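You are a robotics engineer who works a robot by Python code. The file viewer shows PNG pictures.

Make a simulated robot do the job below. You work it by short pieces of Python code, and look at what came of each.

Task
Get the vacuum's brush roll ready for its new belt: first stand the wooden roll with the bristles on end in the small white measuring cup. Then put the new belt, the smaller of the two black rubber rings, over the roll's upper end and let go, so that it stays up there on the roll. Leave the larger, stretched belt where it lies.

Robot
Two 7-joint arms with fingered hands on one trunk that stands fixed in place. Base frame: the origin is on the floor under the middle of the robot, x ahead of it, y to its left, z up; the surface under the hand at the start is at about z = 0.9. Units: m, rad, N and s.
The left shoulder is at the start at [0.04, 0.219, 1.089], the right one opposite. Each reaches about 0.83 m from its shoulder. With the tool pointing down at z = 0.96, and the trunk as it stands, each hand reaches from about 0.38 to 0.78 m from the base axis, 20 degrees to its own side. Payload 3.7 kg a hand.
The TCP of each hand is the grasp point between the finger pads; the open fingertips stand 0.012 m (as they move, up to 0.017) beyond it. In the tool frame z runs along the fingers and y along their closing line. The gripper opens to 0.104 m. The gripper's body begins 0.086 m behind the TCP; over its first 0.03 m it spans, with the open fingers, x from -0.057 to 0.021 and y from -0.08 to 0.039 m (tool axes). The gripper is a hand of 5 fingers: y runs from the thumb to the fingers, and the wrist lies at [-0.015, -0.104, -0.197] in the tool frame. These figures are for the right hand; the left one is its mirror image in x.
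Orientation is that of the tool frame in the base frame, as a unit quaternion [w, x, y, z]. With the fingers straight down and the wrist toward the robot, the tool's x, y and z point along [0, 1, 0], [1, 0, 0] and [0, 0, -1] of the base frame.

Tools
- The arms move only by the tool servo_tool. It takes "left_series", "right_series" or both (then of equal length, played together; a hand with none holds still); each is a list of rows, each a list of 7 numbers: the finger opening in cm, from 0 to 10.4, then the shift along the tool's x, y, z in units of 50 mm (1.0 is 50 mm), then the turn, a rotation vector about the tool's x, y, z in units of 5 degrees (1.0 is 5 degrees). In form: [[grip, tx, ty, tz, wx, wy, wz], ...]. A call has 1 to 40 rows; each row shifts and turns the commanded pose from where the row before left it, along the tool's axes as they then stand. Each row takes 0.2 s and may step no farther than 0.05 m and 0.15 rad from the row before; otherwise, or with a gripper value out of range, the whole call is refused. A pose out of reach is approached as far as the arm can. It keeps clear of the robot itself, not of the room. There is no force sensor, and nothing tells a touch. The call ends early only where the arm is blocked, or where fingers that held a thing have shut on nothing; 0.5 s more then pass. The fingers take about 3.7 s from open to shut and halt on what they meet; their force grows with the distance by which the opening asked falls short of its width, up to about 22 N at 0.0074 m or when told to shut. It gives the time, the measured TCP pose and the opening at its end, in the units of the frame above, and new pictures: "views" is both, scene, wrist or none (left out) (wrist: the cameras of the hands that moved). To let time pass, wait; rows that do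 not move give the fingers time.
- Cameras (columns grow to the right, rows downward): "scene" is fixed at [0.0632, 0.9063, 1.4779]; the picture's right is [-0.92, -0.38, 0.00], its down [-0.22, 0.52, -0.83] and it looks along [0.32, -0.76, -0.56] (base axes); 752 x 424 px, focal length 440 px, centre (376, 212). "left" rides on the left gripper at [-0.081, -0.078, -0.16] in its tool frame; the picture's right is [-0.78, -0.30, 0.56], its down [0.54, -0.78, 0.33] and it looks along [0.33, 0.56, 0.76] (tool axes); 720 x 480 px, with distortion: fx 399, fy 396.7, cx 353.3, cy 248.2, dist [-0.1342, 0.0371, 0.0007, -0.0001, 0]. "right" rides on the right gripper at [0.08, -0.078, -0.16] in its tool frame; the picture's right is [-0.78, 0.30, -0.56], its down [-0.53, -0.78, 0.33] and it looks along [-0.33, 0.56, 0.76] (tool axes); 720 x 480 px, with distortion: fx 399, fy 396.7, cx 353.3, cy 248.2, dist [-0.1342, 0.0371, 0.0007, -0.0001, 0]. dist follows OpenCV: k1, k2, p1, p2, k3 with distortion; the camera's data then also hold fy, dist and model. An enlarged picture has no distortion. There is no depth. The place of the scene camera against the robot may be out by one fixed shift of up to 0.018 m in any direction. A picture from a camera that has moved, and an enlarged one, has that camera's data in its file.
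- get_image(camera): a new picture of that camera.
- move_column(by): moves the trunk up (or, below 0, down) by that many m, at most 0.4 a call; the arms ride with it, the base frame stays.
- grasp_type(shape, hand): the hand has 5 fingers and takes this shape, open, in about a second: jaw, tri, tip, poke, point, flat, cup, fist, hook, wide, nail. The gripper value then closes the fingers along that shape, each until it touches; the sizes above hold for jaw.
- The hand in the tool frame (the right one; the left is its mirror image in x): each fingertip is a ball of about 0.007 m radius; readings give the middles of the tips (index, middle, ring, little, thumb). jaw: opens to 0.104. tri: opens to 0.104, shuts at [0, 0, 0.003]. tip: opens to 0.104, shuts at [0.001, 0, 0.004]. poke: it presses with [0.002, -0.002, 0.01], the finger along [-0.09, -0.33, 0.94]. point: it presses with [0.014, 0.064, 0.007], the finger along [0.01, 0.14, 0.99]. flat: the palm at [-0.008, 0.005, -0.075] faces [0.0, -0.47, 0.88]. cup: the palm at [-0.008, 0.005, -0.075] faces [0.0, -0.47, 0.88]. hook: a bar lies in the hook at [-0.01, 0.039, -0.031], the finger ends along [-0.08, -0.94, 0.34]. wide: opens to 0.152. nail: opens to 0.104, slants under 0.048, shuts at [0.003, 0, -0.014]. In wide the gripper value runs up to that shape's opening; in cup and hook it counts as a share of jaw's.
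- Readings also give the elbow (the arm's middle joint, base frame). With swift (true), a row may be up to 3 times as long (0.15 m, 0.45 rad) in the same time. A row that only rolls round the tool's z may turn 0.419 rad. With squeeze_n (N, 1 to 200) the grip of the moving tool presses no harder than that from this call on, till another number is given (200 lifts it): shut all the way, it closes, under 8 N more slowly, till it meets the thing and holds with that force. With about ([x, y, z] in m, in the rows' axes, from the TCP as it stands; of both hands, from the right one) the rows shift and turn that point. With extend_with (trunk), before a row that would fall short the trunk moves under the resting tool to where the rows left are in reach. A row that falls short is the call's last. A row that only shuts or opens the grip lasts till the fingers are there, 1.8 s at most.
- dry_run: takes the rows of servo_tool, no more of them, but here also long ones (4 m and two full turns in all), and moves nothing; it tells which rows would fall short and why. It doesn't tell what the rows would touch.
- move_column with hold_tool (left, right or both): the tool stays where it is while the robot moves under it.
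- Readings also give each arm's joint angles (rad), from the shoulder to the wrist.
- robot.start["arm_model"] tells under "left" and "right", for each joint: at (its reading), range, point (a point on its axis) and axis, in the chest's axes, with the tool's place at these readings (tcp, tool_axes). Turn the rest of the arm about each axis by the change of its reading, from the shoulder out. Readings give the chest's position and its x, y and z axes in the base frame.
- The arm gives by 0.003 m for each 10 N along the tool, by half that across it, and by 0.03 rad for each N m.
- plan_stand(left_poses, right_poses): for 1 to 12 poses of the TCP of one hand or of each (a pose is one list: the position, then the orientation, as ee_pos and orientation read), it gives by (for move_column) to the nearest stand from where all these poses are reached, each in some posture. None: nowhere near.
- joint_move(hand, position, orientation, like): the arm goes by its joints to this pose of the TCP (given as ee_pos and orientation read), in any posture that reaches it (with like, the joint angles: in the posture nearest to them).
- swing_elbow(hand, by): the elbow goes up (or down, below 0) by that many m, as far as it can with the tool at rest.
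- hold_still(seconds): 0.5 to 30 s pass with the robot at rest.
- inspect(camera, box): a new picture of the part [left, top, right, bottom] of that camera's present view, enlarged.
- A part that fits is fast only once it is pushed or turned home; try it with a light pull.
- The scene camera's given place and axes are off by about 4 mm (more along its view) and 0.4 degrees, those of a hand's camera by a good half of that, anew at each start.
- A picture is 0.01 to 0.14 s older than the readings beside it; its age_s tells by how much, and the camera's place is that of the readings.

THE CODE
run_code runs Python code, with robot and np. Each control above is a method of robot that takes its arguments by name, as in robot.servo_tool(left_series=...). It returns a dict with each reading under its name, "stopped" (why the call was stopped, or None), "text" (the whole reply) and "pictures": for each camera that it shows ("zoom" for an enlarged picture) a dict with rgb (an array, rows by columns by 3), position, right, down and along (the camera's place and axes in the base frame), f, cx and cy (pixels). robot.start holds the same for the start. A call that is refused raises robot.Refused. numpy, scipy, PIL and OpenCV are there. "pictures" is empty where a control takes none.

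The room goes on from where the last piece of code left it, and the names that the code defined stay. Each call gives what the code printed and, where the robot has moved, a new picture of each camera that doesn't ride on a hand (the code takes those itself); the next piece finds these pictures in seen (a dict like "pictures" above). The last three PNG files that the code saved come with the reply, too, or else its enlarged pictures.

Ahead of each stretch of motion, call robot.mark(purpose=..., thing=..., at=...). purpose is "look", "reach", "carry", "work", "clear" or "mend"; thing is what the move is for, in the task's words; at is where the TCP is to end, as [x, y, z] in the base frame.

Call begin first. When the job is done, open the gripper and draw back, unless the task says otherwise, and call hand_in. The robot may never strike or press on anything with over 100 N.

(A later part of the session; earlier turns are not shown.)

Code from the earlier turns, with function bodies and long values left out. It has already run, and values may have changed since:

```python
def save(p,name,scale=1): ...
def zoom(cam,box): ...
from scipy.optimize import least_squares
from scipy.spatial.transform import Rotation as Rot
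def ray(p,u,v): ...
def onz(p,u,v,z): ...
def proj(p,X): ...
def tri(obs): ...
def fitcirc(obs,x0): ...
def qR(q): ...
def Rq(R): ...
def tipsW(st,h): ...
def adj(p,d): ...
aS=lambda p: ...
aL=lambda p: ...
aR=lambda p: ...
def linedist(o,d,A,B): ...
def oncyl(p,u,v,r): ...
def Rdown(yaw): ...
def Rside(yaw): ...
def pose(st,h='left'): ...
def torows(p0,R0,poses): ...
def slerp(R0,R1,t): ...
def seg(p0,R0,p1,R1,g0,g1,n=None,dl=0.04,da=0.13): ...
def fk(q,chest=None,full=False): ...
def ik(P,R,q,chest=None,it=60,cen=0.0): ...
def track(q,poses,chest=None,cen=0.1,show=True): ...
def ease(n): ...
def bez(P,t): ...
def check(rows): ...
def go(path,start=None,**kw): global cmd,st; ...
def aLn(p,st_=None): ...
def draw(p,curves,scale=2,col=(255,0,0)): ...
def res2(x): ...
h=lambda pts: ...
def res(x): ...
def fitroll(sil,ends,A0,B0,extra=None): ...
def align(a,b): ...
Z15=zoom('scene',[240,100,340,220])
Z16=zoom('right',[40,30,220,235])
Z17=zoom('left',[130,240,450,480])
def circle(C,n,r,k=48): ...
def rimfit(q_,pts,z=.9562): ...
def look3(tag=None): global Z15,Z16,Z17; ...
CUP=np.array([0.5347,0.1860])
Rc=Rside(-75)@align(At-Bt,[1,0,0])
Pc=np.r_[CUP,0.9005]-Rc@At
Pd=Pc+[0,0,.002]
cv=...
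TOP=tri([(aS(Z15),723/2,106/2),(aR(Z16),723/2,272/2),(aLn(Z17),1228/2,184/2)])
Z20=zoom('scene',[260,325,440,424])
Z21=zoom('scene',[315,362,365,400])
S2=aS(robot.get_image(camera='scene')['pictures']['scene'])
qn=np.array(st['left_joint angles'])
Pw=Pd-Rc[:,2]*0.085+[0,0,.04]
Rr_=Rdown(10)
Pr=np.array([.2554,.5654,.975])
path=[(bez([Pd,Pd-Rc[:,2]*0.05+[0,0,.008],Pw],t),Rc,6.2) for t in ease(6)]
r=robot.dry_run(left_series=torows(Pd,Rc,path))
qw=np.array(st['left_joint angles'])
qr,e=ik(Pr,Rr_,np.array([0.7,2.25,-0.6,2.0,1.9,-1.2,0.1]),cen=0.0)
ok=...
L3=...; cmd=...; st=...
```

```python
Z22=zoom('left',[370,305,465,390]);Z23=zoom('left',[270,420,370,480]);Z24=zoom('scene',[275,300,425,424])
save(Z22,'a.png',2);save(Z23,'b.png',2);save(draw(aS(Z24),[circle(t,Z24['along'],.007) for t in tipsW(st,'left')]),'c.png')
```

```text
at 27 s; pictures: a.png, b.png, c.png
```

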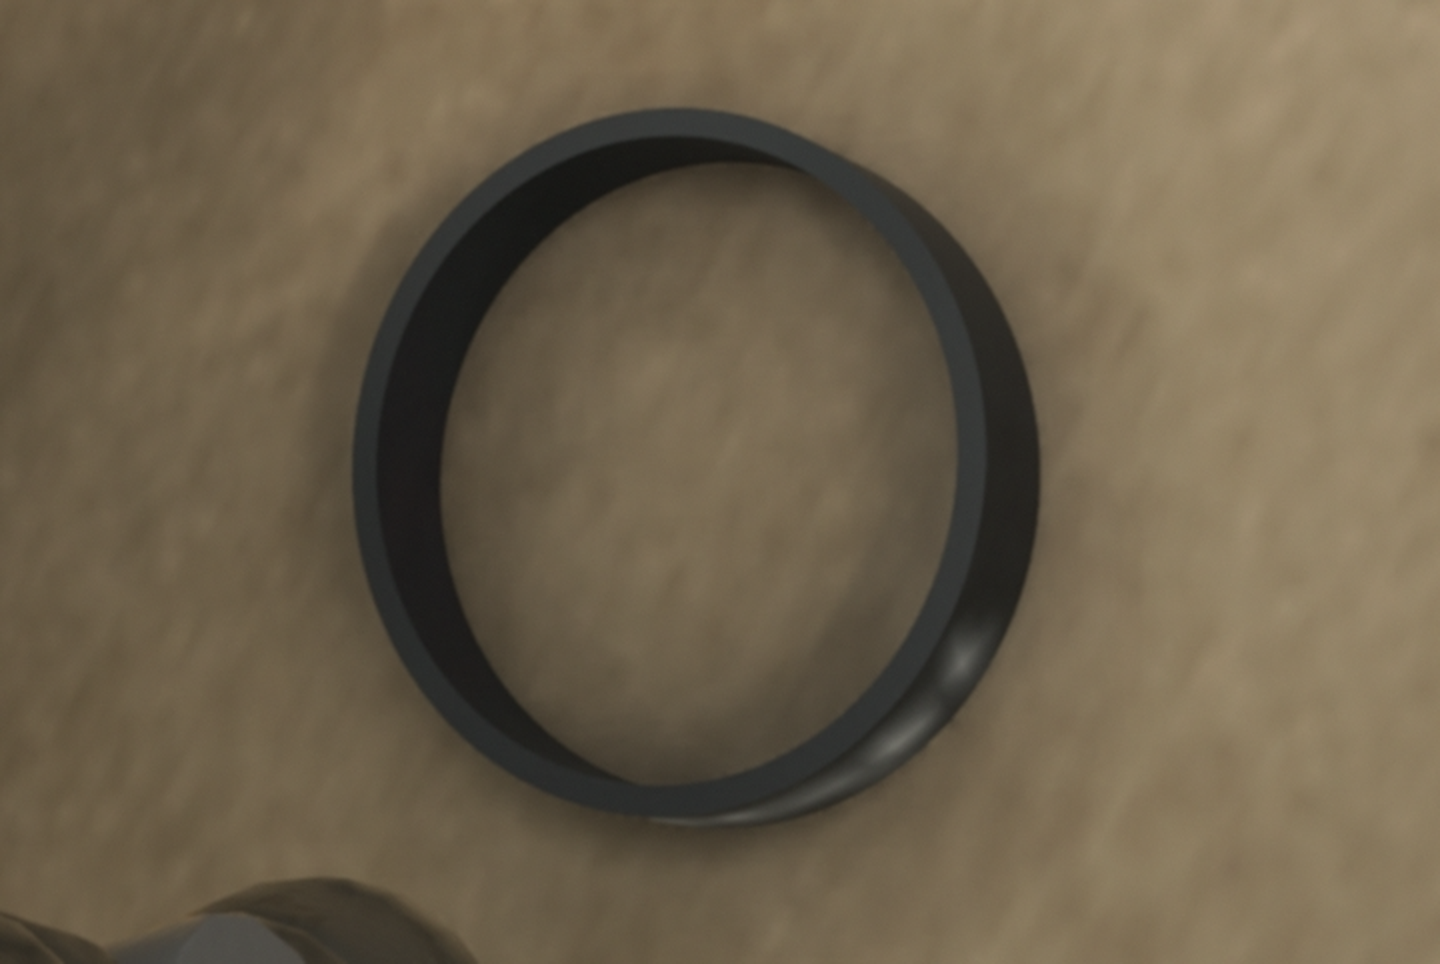

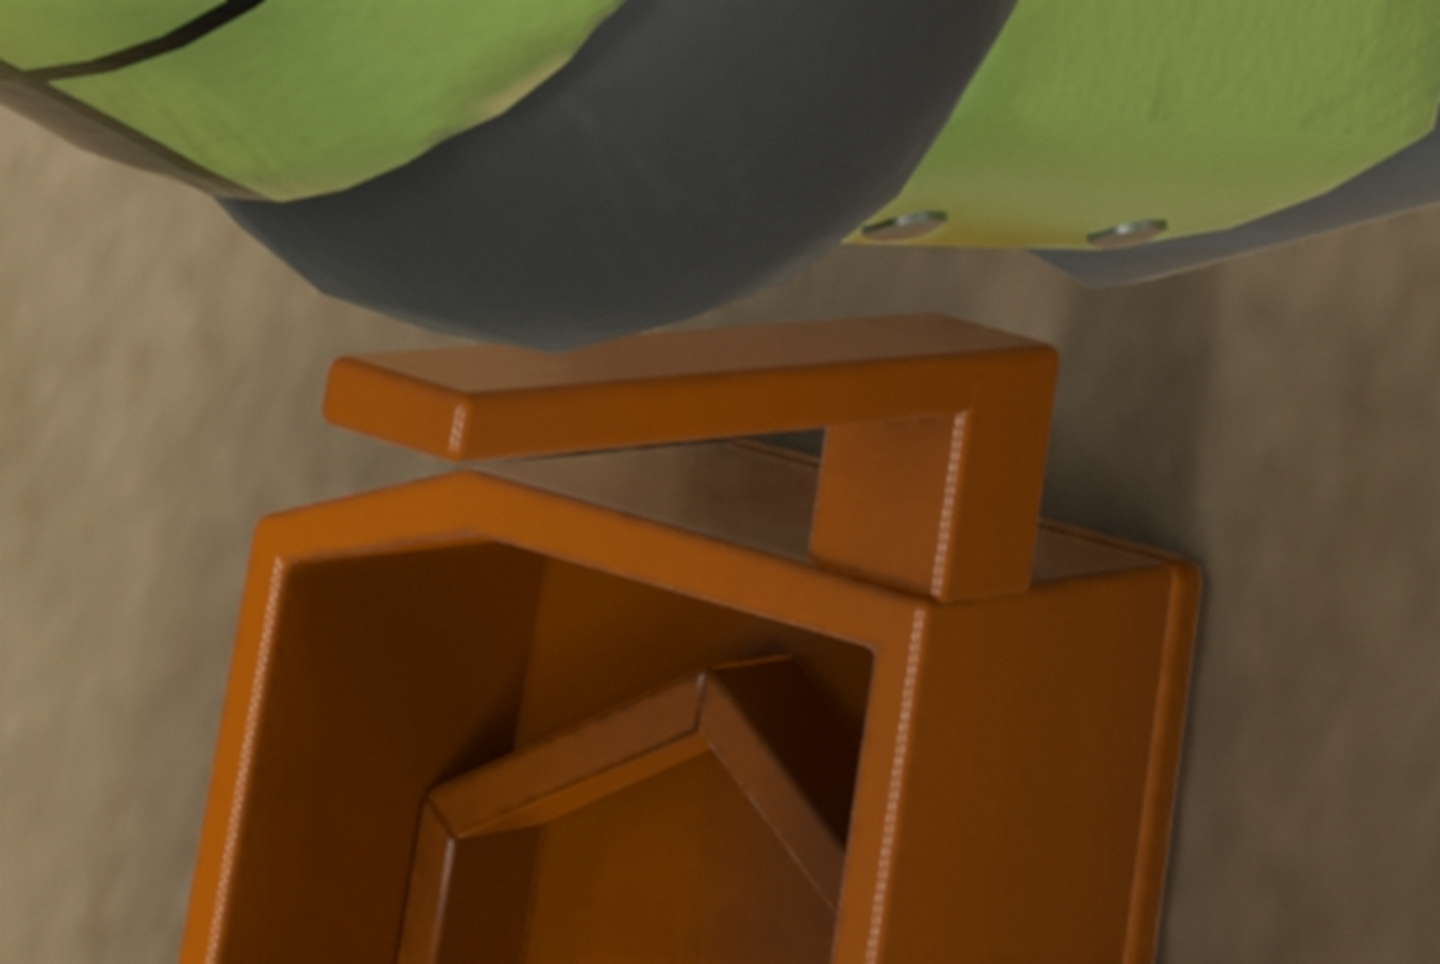

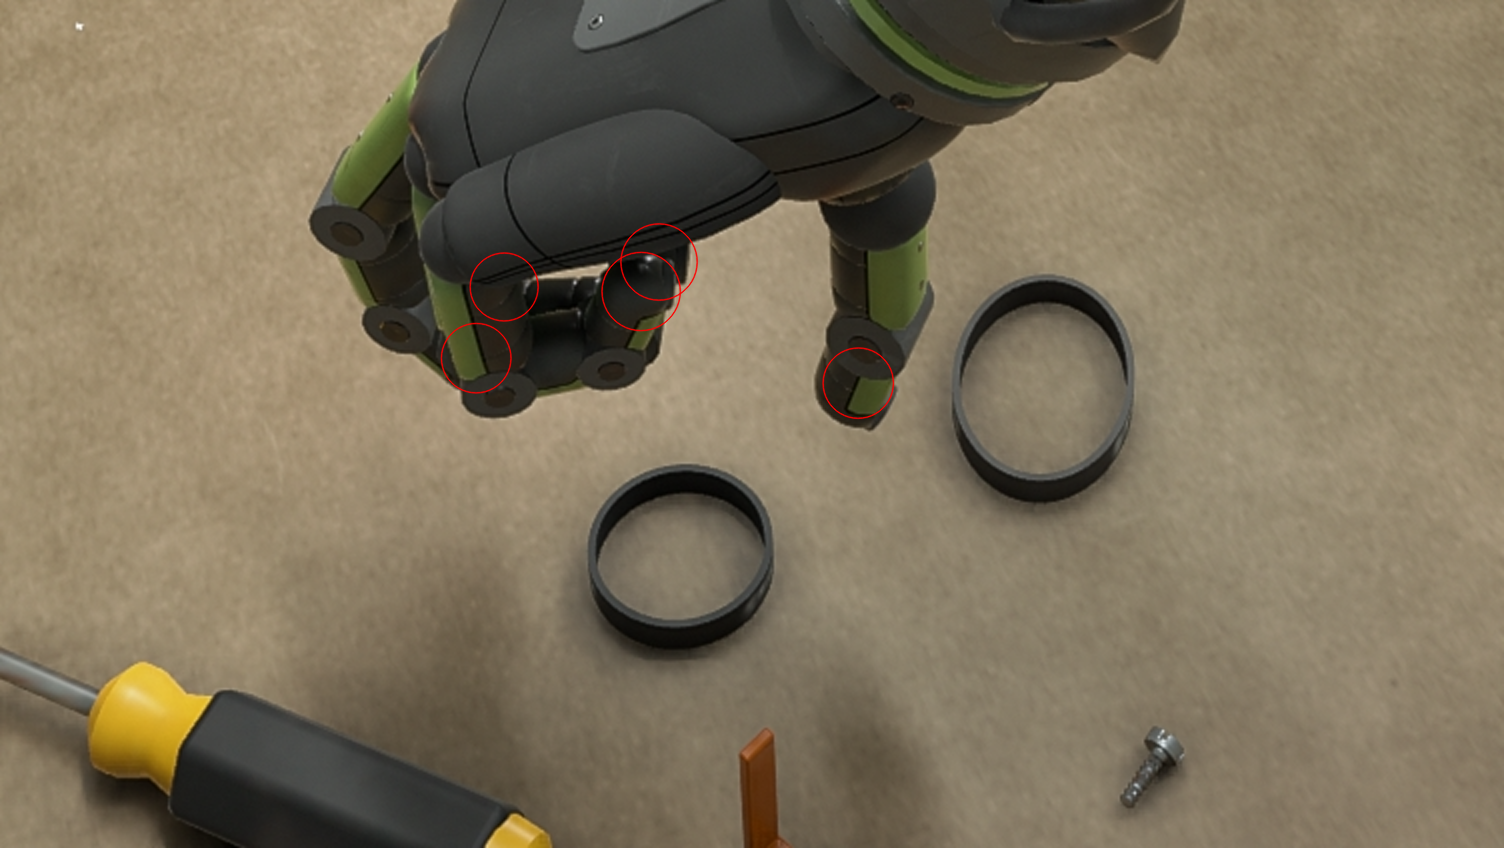

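```python
qL=aLn(Z22);qS=aS(Z21)
topL=h([(680,107),(352,470),(987,455),(650,817),(450,212),(450,722),(905,215),(900,700)])
botL=h([(1040,480),(735,826),(985,285),(950,722)]);inL=h([(440,480),(735,162),(520,262),(500,682)])
topS=h([(760,130),(440,410),(1045,385),(725,662),(540,212),(960,212),(520,585),(950,585)]);botS=h([(725,736),(560,690),(920,675)]);inS=h([(760,227),(560,307),(940,297)])
def cf(q_,pts,z):
    P=np.array([onz(q_,u,v,z)[:2] for u,v in pts]);s=least_squares(lambda x:np.linalg.norm(P-x[:2],axis=1)-x[2],[*P.mean(0),.02]);return s.x
for z in (.906,.909,.912,.915): print(z,cf(qL,topL,z).round(5).tolist(),cf(qS,topS,z).round(5).tolist())
for q_,t_,b_,i_ in [(qL,topL,botL,inL),(qS,topS,botS,inS)]:
    c=cf(q_,t_,.91)
    s=least_squares(lambda x:[np.linalg.norm(onz(q_,u,v,.91-x[0])[:2]-c[:2])-c[2] for u,v in b_]+[np.linalg.norm(onz(q_,u,v,.91-x[0])[:2]-c[:2])-c[2]+.0016 for u,v in i_],[.009]);print('height',s.x)
print('orange tip',tri([(aLn(Z23),470/2,395/2),(aS(Z24),768/2,730/2)]))
print('sd handle',tri([(aLn(L3),464/1.5,432/1.5),(aS(Z24),228/2,691/2)]), onz(aS(Z24),515/2,806/2,.92))
```

```text
0.906 [0.25589, 0.56593, 0.01977] [0.25658, 0.563, 0.01978]
0.909 [0.25507, 0.56466, 0.01951] [0.25555, 0.56483, 0.01968]
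0.912 [0.25425, 0.5634, 0.01925] [0.25452, 0.56667, 0.01957]
0.915 [0.25344, 0.56213, 0.01899] [0.25348, 0.5685, 0.01947]
height [0.0076]
height [0.008]
orange tip (array([0.2081, 0.6216, 0.954 ]), [0.0003, 0.0003])
sd handle (array([0.3212, 0.6339, 0.9144]), [0.0018, 0.0018]) [0.2559 0.6356 0.92  ]
at 27 s; pictures: none, as the robot has not moved
```

```python
RING=np.array([.2552,.5647])
# thumb (at -y) a little lower: rotate about tool x so that -y gains +z
Rk=Rr_@Rot.from_rotvec([-np.radians(1.5),0,0]).as_matrix();print((Rk@np.array([0,-.027,0]))[2])
Pk=np.r_[RING,0.9128]+Rk[:,1]*0.0005
path=[(Pr+(Pk-Pr)*np.array([min(1,2*t),min(1,2*t),t]),slerp(Rr_,Rk,t),6.2-0.9*min(1,1.5*t)) for t in (.12,.32,.54,.73,.86,.94,.98,1)]
r=robot.dry_run(left_series=torows(Pr,Rr_,path));assert 'every row' in r['text']
robot.mark(purpose='reach',thing='new belt (smaller black rubber ring)',at=[float(v) for v in Pk])
go(path,start=cmd)
print(tipsW(st,'left'))
Z25=zoom('left',[270,215,450,435]);Z26=zoom('scene',[290,340,400,424])
cv=[circle(np.r_[RING,.909],[0,0,1],.0195)]
save(draw(aLn(Z25),cv),'a.png');save(draw(aS(Z26),cv),'b.png')
```

```text
-0.0007067776043125751
n 8 max step 0.013683305867964853 0.0057595865315812865
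stopped None | pos [0.2556 0.5652 0.9129] err [-0.0001  0.0004  0.0001] rot err deg [ 0.0436 -0.1238 -0.0954]
grip 0.0526 [[-0.0099, 0.0332, 0.0048], [0.0087, 0.0333, 0.0039], [0.0245, -0.0067, -0.0558], [0.0362, -0.0089, -0.0616], [-0.0005, -0.0335, 0.0025]] 
q [1.127, 2.269, -1.353, 2.033, 1.824, -0.661, -0.089] elbow [-0.1282, 0.4743, 1.1745] chest [-0.0001, 0.0014, 1.0888] t 29.2
[[0.2901 0.5612 0.909 ]
 [0.287  0.5795 0.91  ]
 [0.2432 0.5879 0.9685]
 [0.2389 0.599  0.9742]
 [0.2228 0.559  0.9094]]
at 29 s; pictures: scene, a.png, b.png
```

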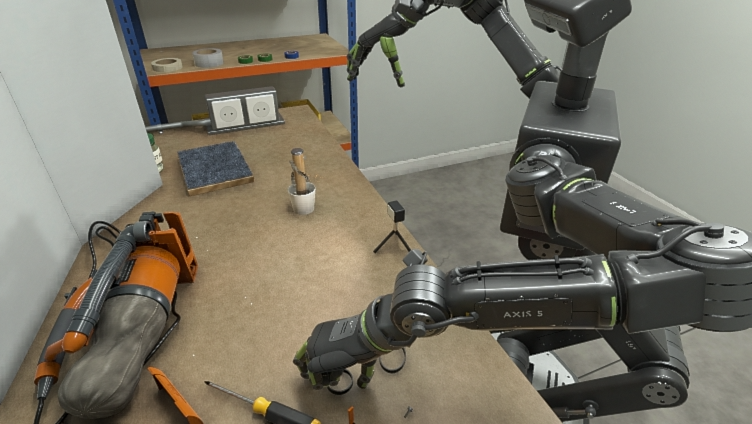

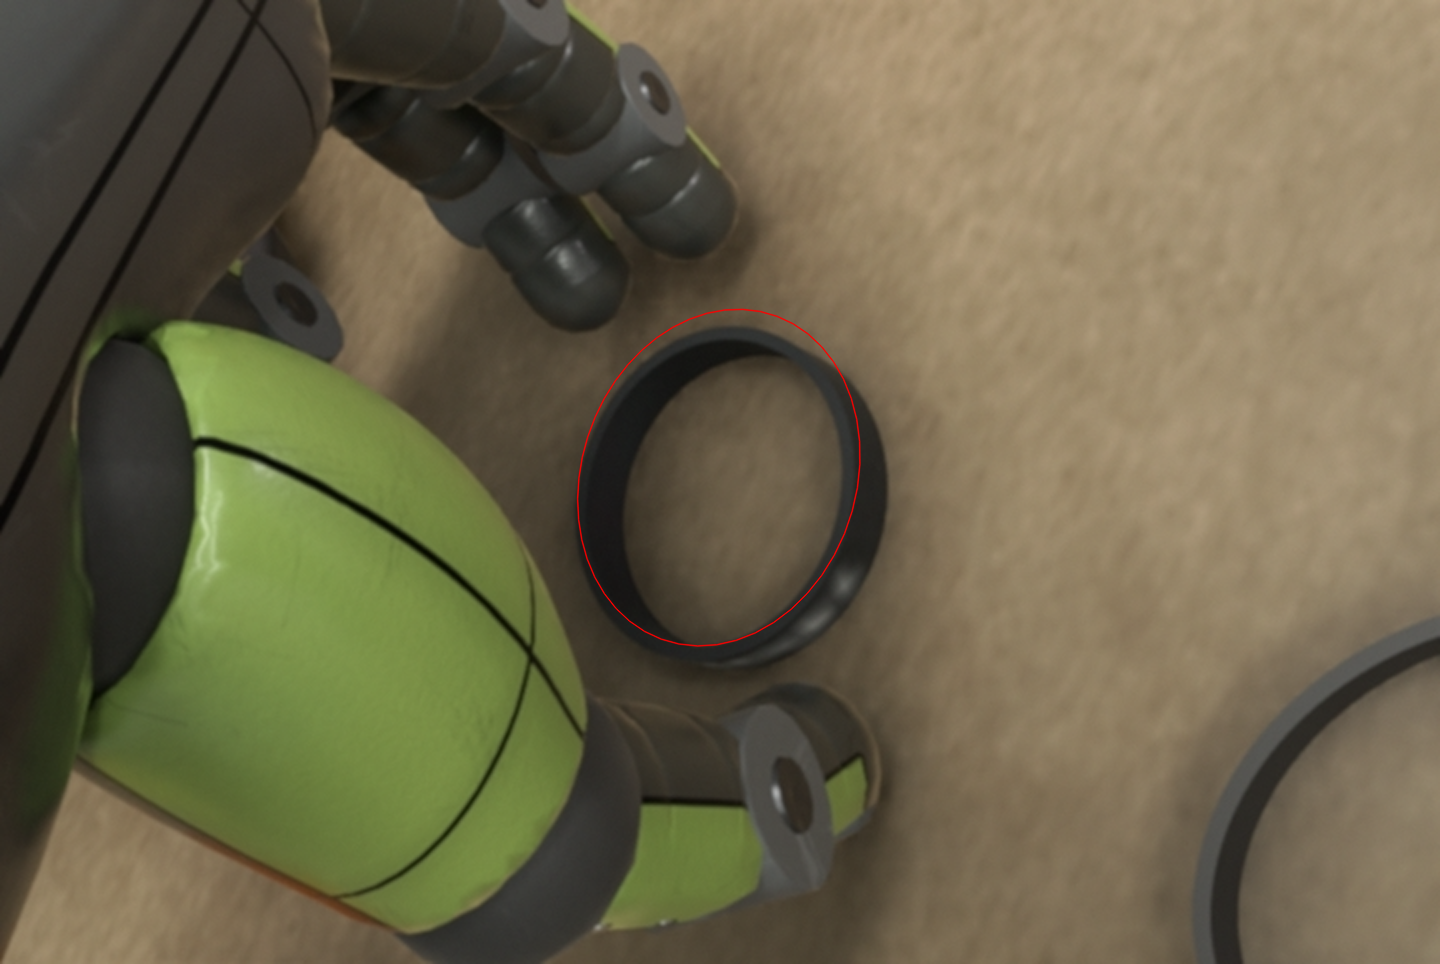

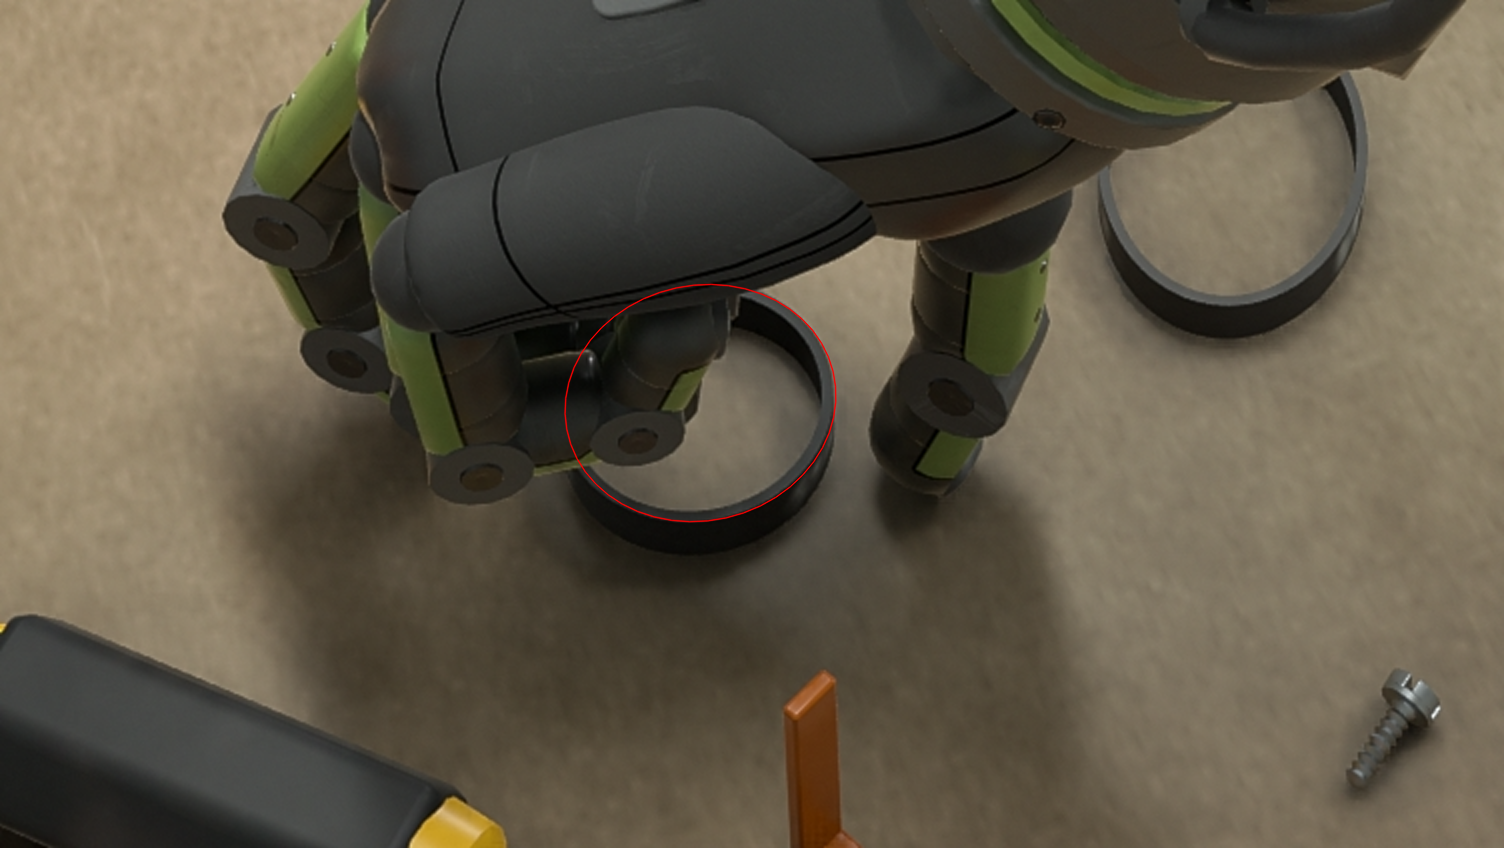

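```python
Pk2=Pk+[-0.0005,0,-0.0016]
robot.mark(purpose='reach',thing='new belt (smaller black rubber ring)',at=[float(v) for v in Pk2])
go([(Pk2,Rk,4.9),(Pk2,Rk,0)],start=cmd,squeeze_n=5)
print(tipsW(st,'left'))
Z25=zoom('left',[270,215,450,435]);Z26=zoom('scene',[290,340,400,424])
save(draw(aLn(Z25),cv),'a.png');save(draw(aS(Z26),cv),'b.png')
```

```text
n 2 max step 0.0016763054614240649 6.937807844486516e-18
stopped None | pos [0.2553 0.5655 0.9131] err [0.0001 0.0007 0.0019] rot err deg [ 0.0436 -0.1238 -0.0954]
grip 0.0001 [[-0.0087, 0.0007, 0.0039], [0.0076, 0.0018, 0.0049], [0.0243, -0.0073, -0.0589], [0.0355, -0.0078, -0.0656], [-0.0001, -0.0111, 0.0041]] 
q [1.129, 2.269, -1.354, 2.032, 1.824, -0.66, -0.093] elbow [-0.1282, 0.4743, 1.1745] chest [-0.0004, 0.0009, 1.0888] t 32.5
[[0.2576 0.5571 0.9092]
 [0.2559 0.5733 0.9083]
 [0.2423 0.5879 0.9718]
 [0.2397 0.5988 0.9785]
 [0.2445 0.5635 0.9087]]
at 32 s; pictures: scene, a.png, b.png
```

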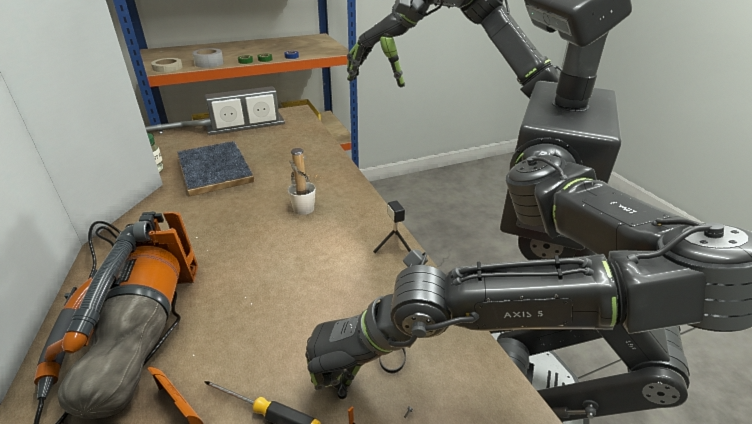

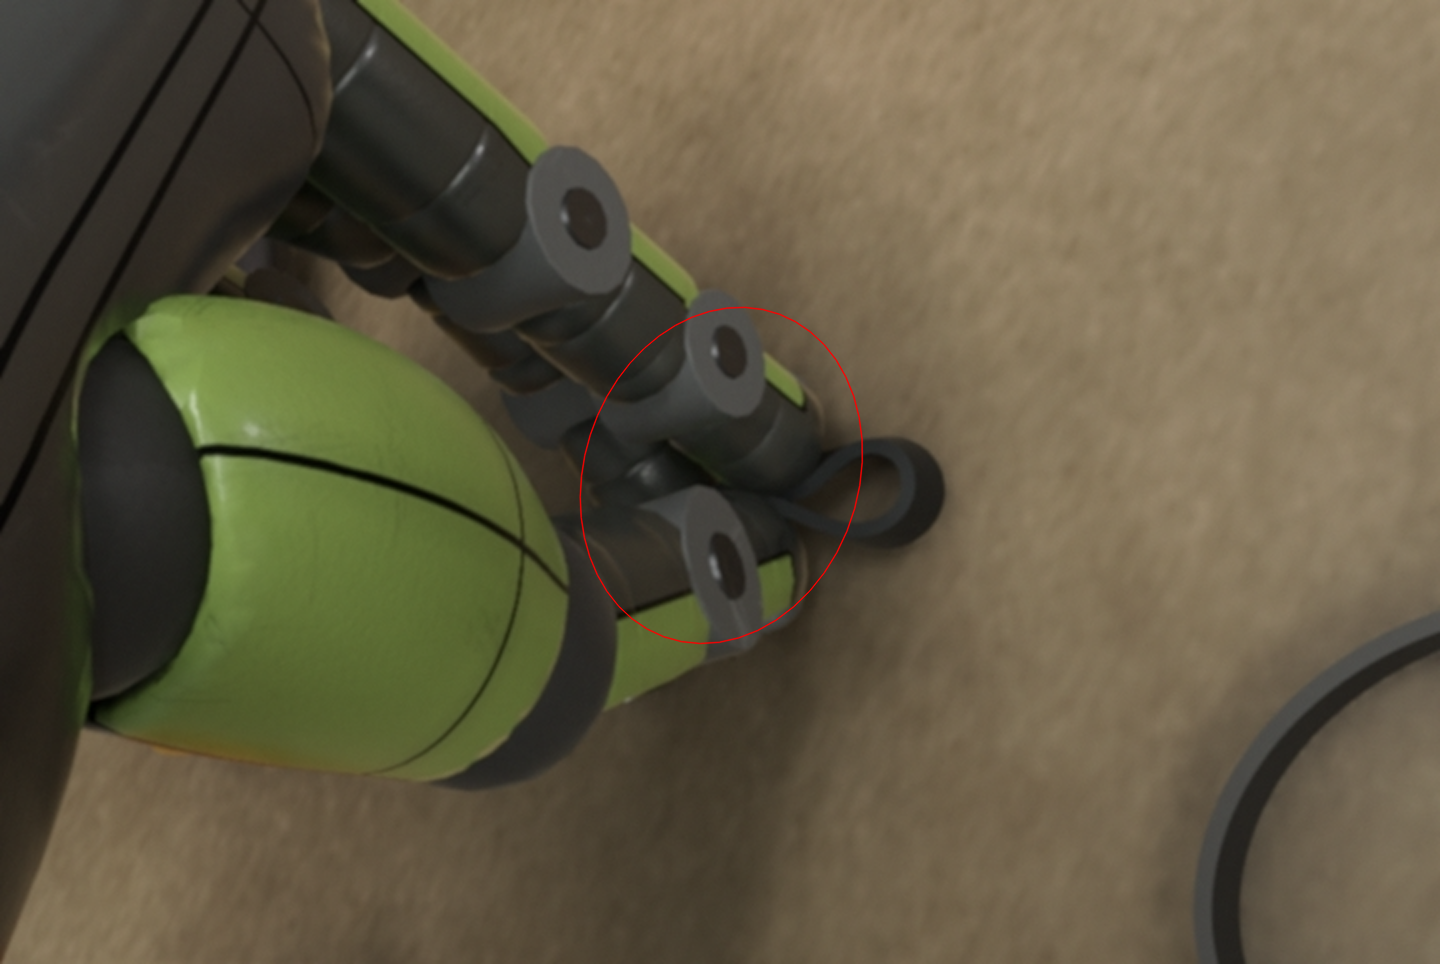

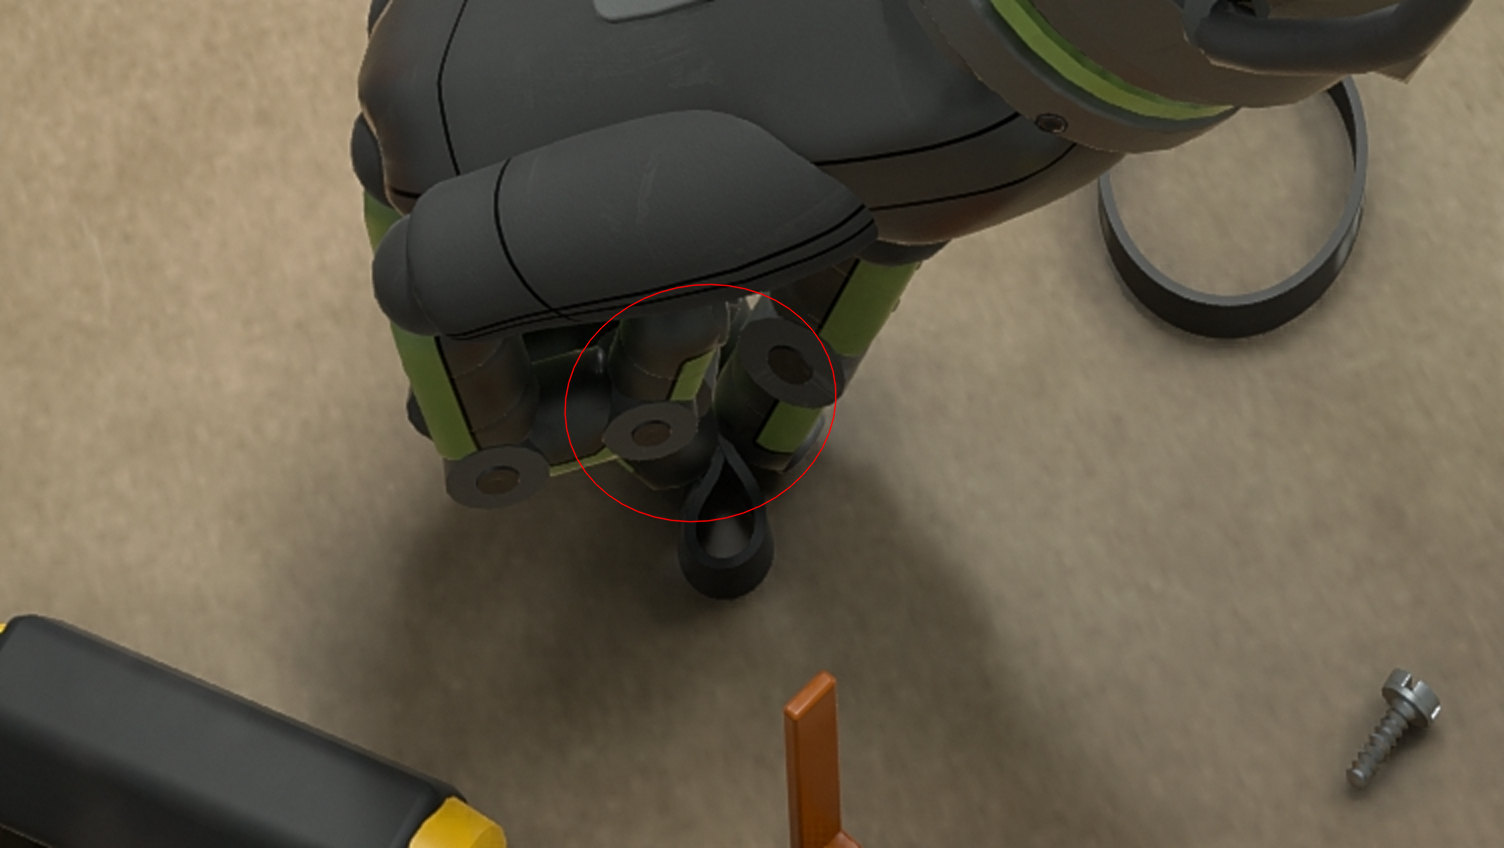

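```python
Pk3=Pk2+[0,0,0.001]
robot.mark(purpose='mend',thing='new belt (smaller black rubber ring)',at=[float(v) for v in Pk3])
go([(Pk3,Rk,0.8),(Pk3,Rk,3.2)],start=cmd)
print(tipsW(st,'left'))
Z25=zoom('left',[270,215,450,435]);Z26=zoom('scene',[290,340,400,424])
save(draw(aLn(Z25),cv),'a.png');save(draw(aS(Z26),cv),'b.png')
```

```text
n 2 max step 0.0010000000000000007 0.0
stopped None | pos [0.2554 0.5655 0.9128] err [0.0002 0.0007 0.0006] rot err deg [ 0.0436 -0.1238 -0.0954]
grip 0.0323 [[-0.0089, 0.0238, 0.0037], [0.009, 0.0232, 0.0034], [0.0243, -0.0076, -0.0566], [0.0359, -0.0077, -0.0634], [-0.0001, -0.0196, 0.0018]] 
q [1.127, 2.269, -1.354, 2.033, 1.826, -0.661, -0.091] elbow [-0.1282, 0.4743, 1.1745] chest [-0.0001, 0.0014, 1.0888] t 33.8
[[0.2805 0.5608 0.9098]
 [0.2768 0.5784 0.9101]
 [0.2422 0.5878 0.9692]
 [0.2399 0.5992 0.976 ]
 [0.2362 0.562  0.9104]]
at 34 s; pictures: scene, a.png, b.png
```

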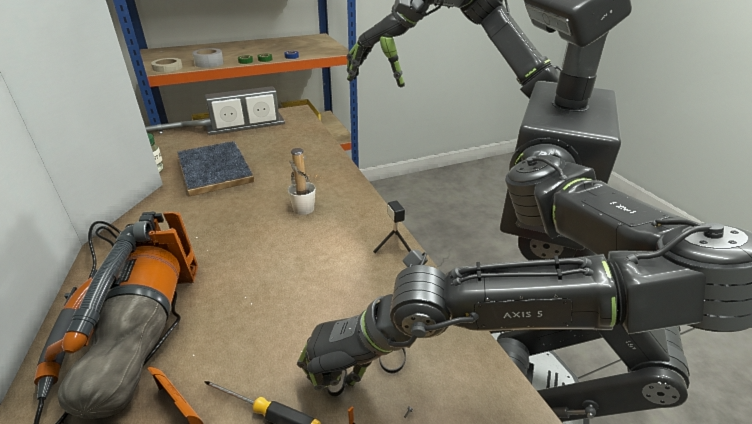

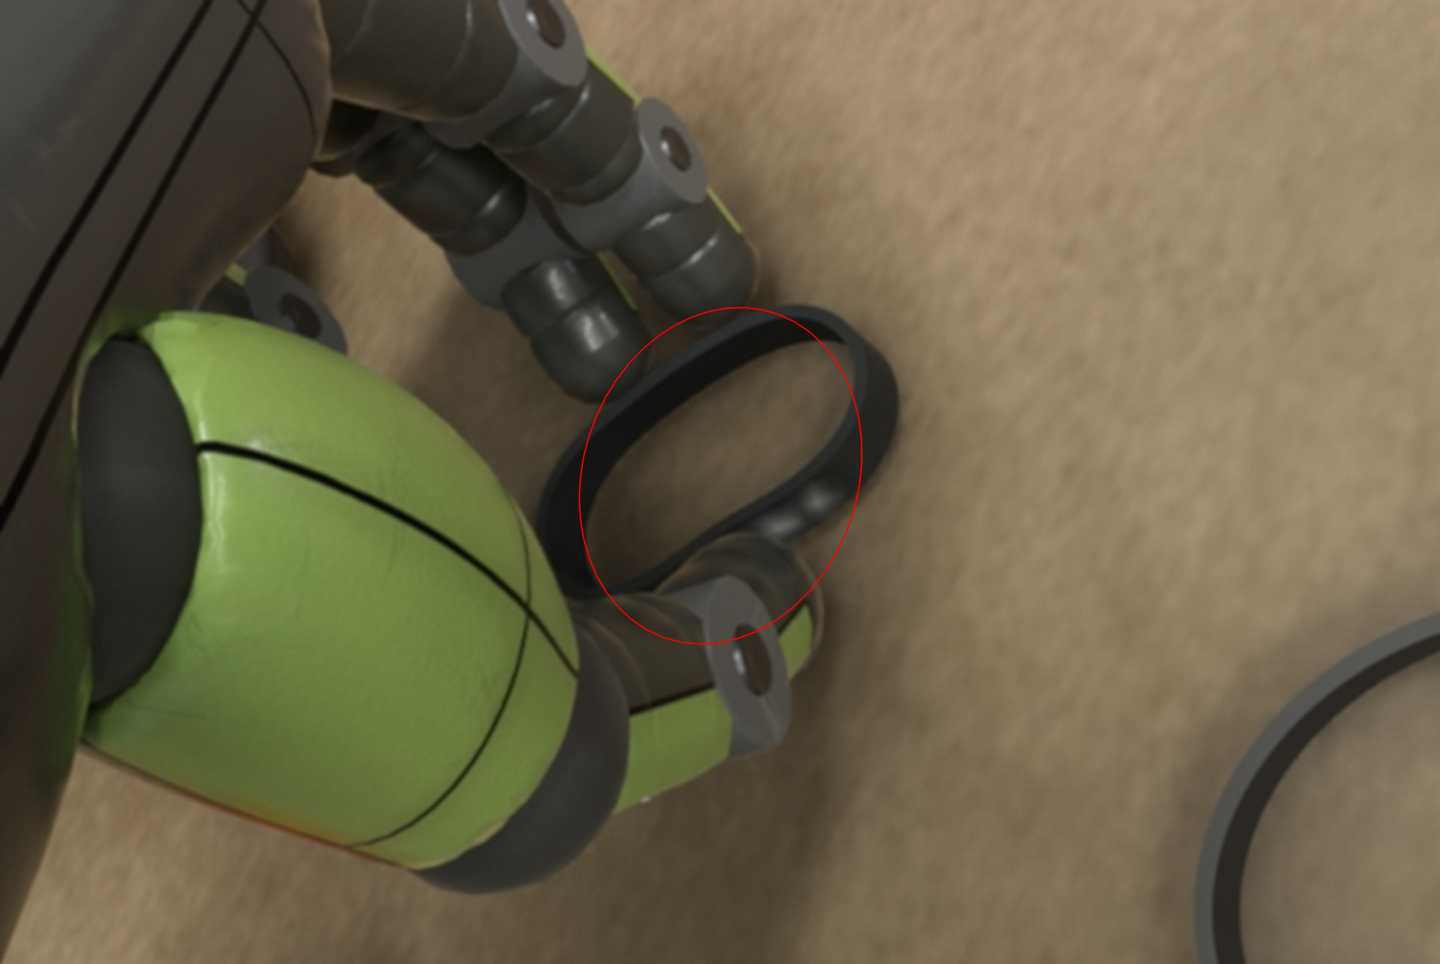

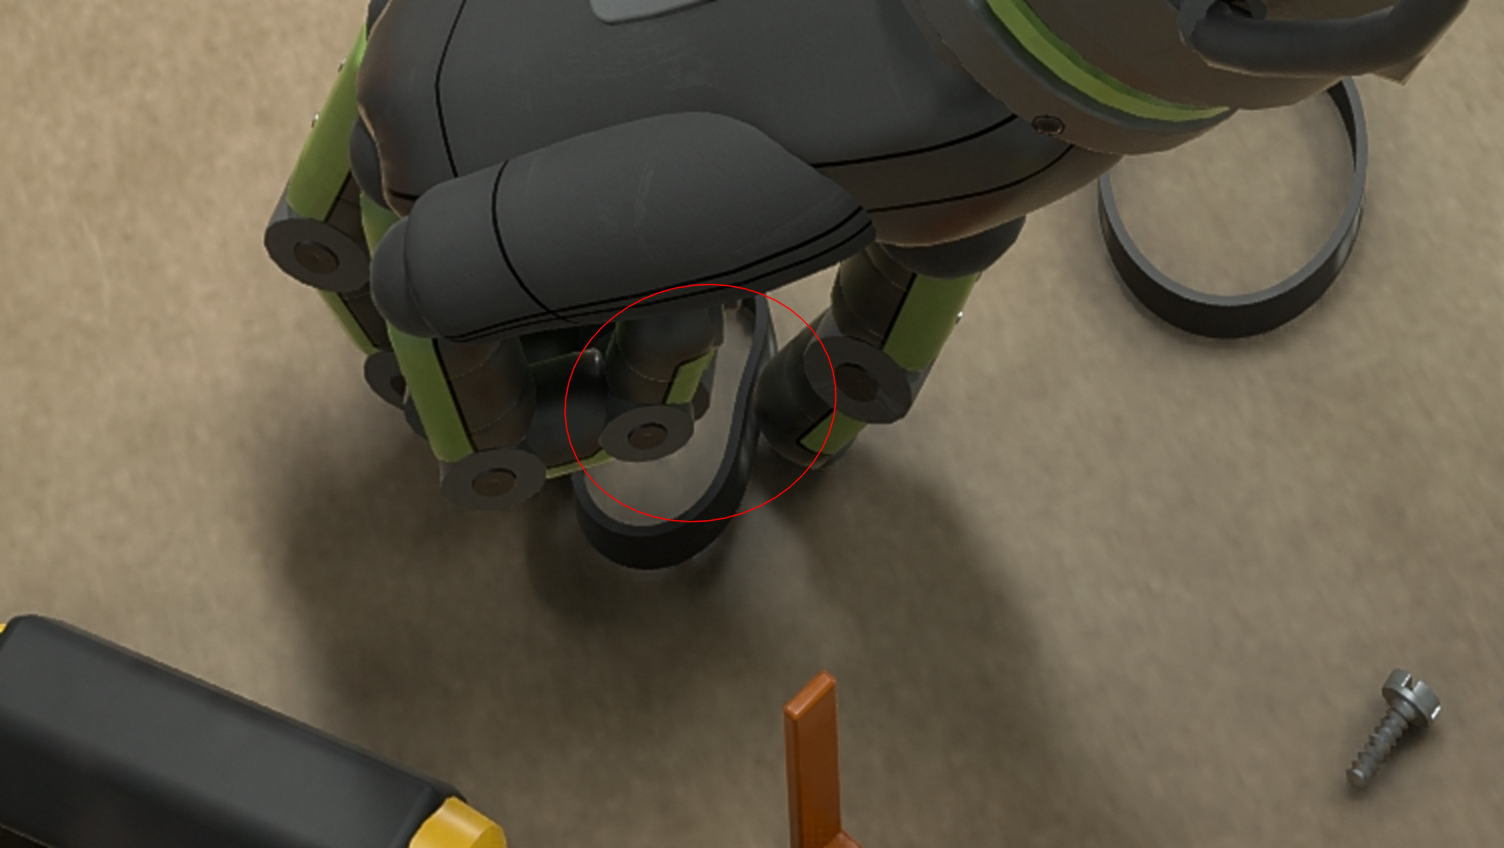

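```python
Pk4=Pk3+[0,0,0.009]
robot.mark(purpose='carry',thing='new belt (smaller black rubber ring)',at=[.5341,.1879,1.04])
Z25o=Z25
go(seg(Pk3,Rk,Pk4,Rk,3.2,3.2,n=3),start=cmd)
print(tipsW(st,'left'))
Z25=zoom('left',[270,215,450,435]);Z26=zoom('scene',[290,340,400,424])
save(Z25,'a.png',2);save(draw(aS(Z26),cv),'b.png')
```

```text
n 3 max step 0.0030000000000000027 0.0
stopped None | pos [0.2557 0.566  0.9216] err [0.0005 0.0012 0.0004] rot err deg [ 0.0424 -0.1227 -0.0216]
grip 0.0286 [[-0.0089, 0.0238, 0.0037], [0.0095, 0.0221, 0.0042], [0.0243, -0.0076, -0.0566], [0.0369, -0.0077, -0.0633], [0.0002, -0.0198, 0.0034]] 
q [1.129, 2.274, -1.328, 2.026, 1.841, -0.688, -0.098] elbow [-0.1303, 0.4745, 1.1755] chest [-0.0001, 0.0014, 1.0888] t 35.1
[[0.2808 0.5614 0.9186]
 [0.2759 0.5792 0.918 ]
 [0.2424 0.5883 0.978 ]
 [0.24   0.6007 0.9847]
 [0.2363 0.5628 0.9176]]
at 35 s; pictures: scene, a.png, b.png
```

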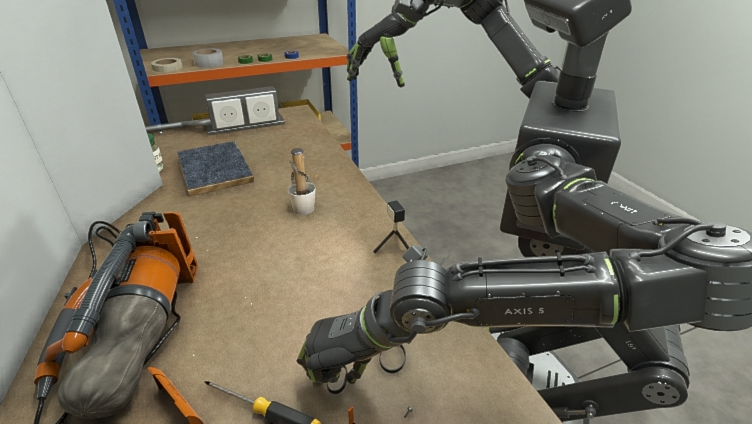

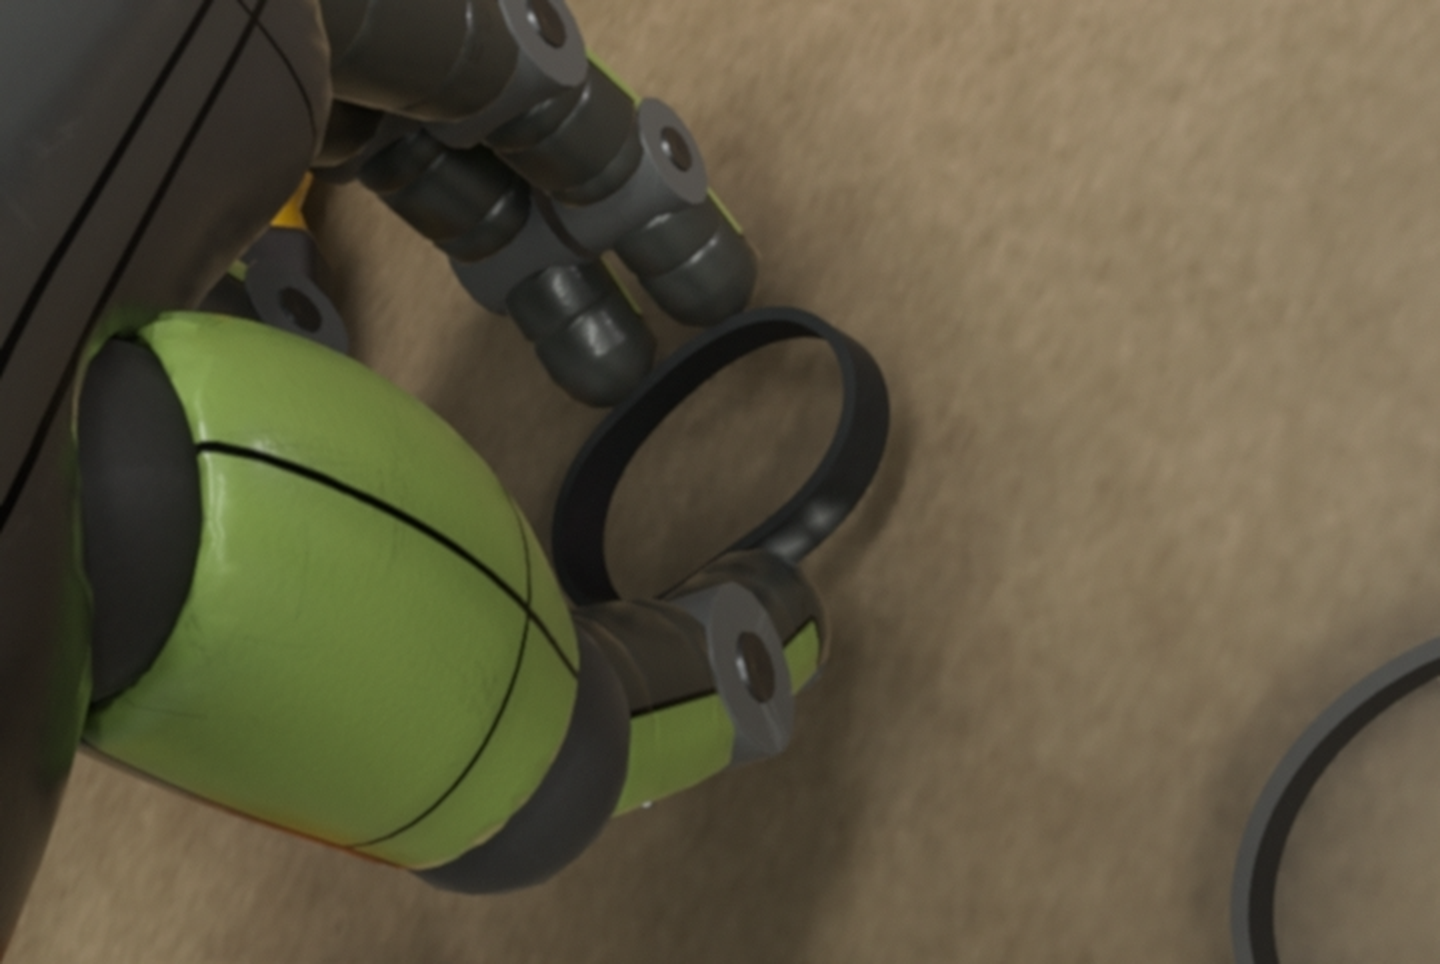

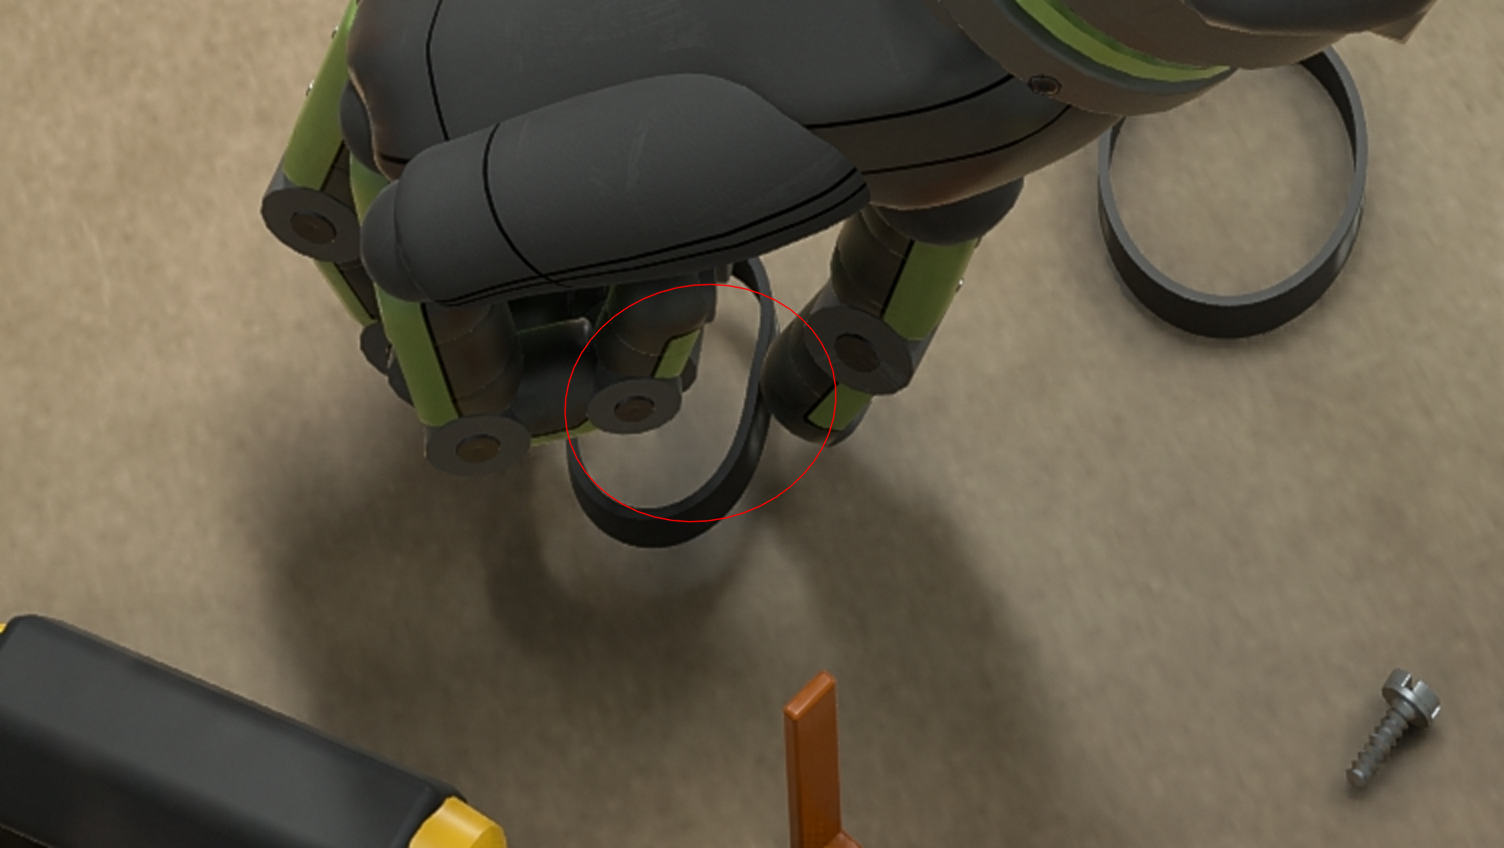

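```python
def bright(p,g=0.55):
    q=dict(p);q['rgb']=(255*(p['rgb']/255.)**g).astype(np.uint8);return q
Z27=zoom('left',[315,255,420,385]);Z28=zoom('scene',[315,355,365,400]);Z29=zoom('right',[100,90,160,140])
save(bright(Z27),'a.png',2);save(bright(Z28),'b.png',2);save(Z29,'c.png',2)
```

```text
at 35 s; pictures: a.png, b.png, c.png
```

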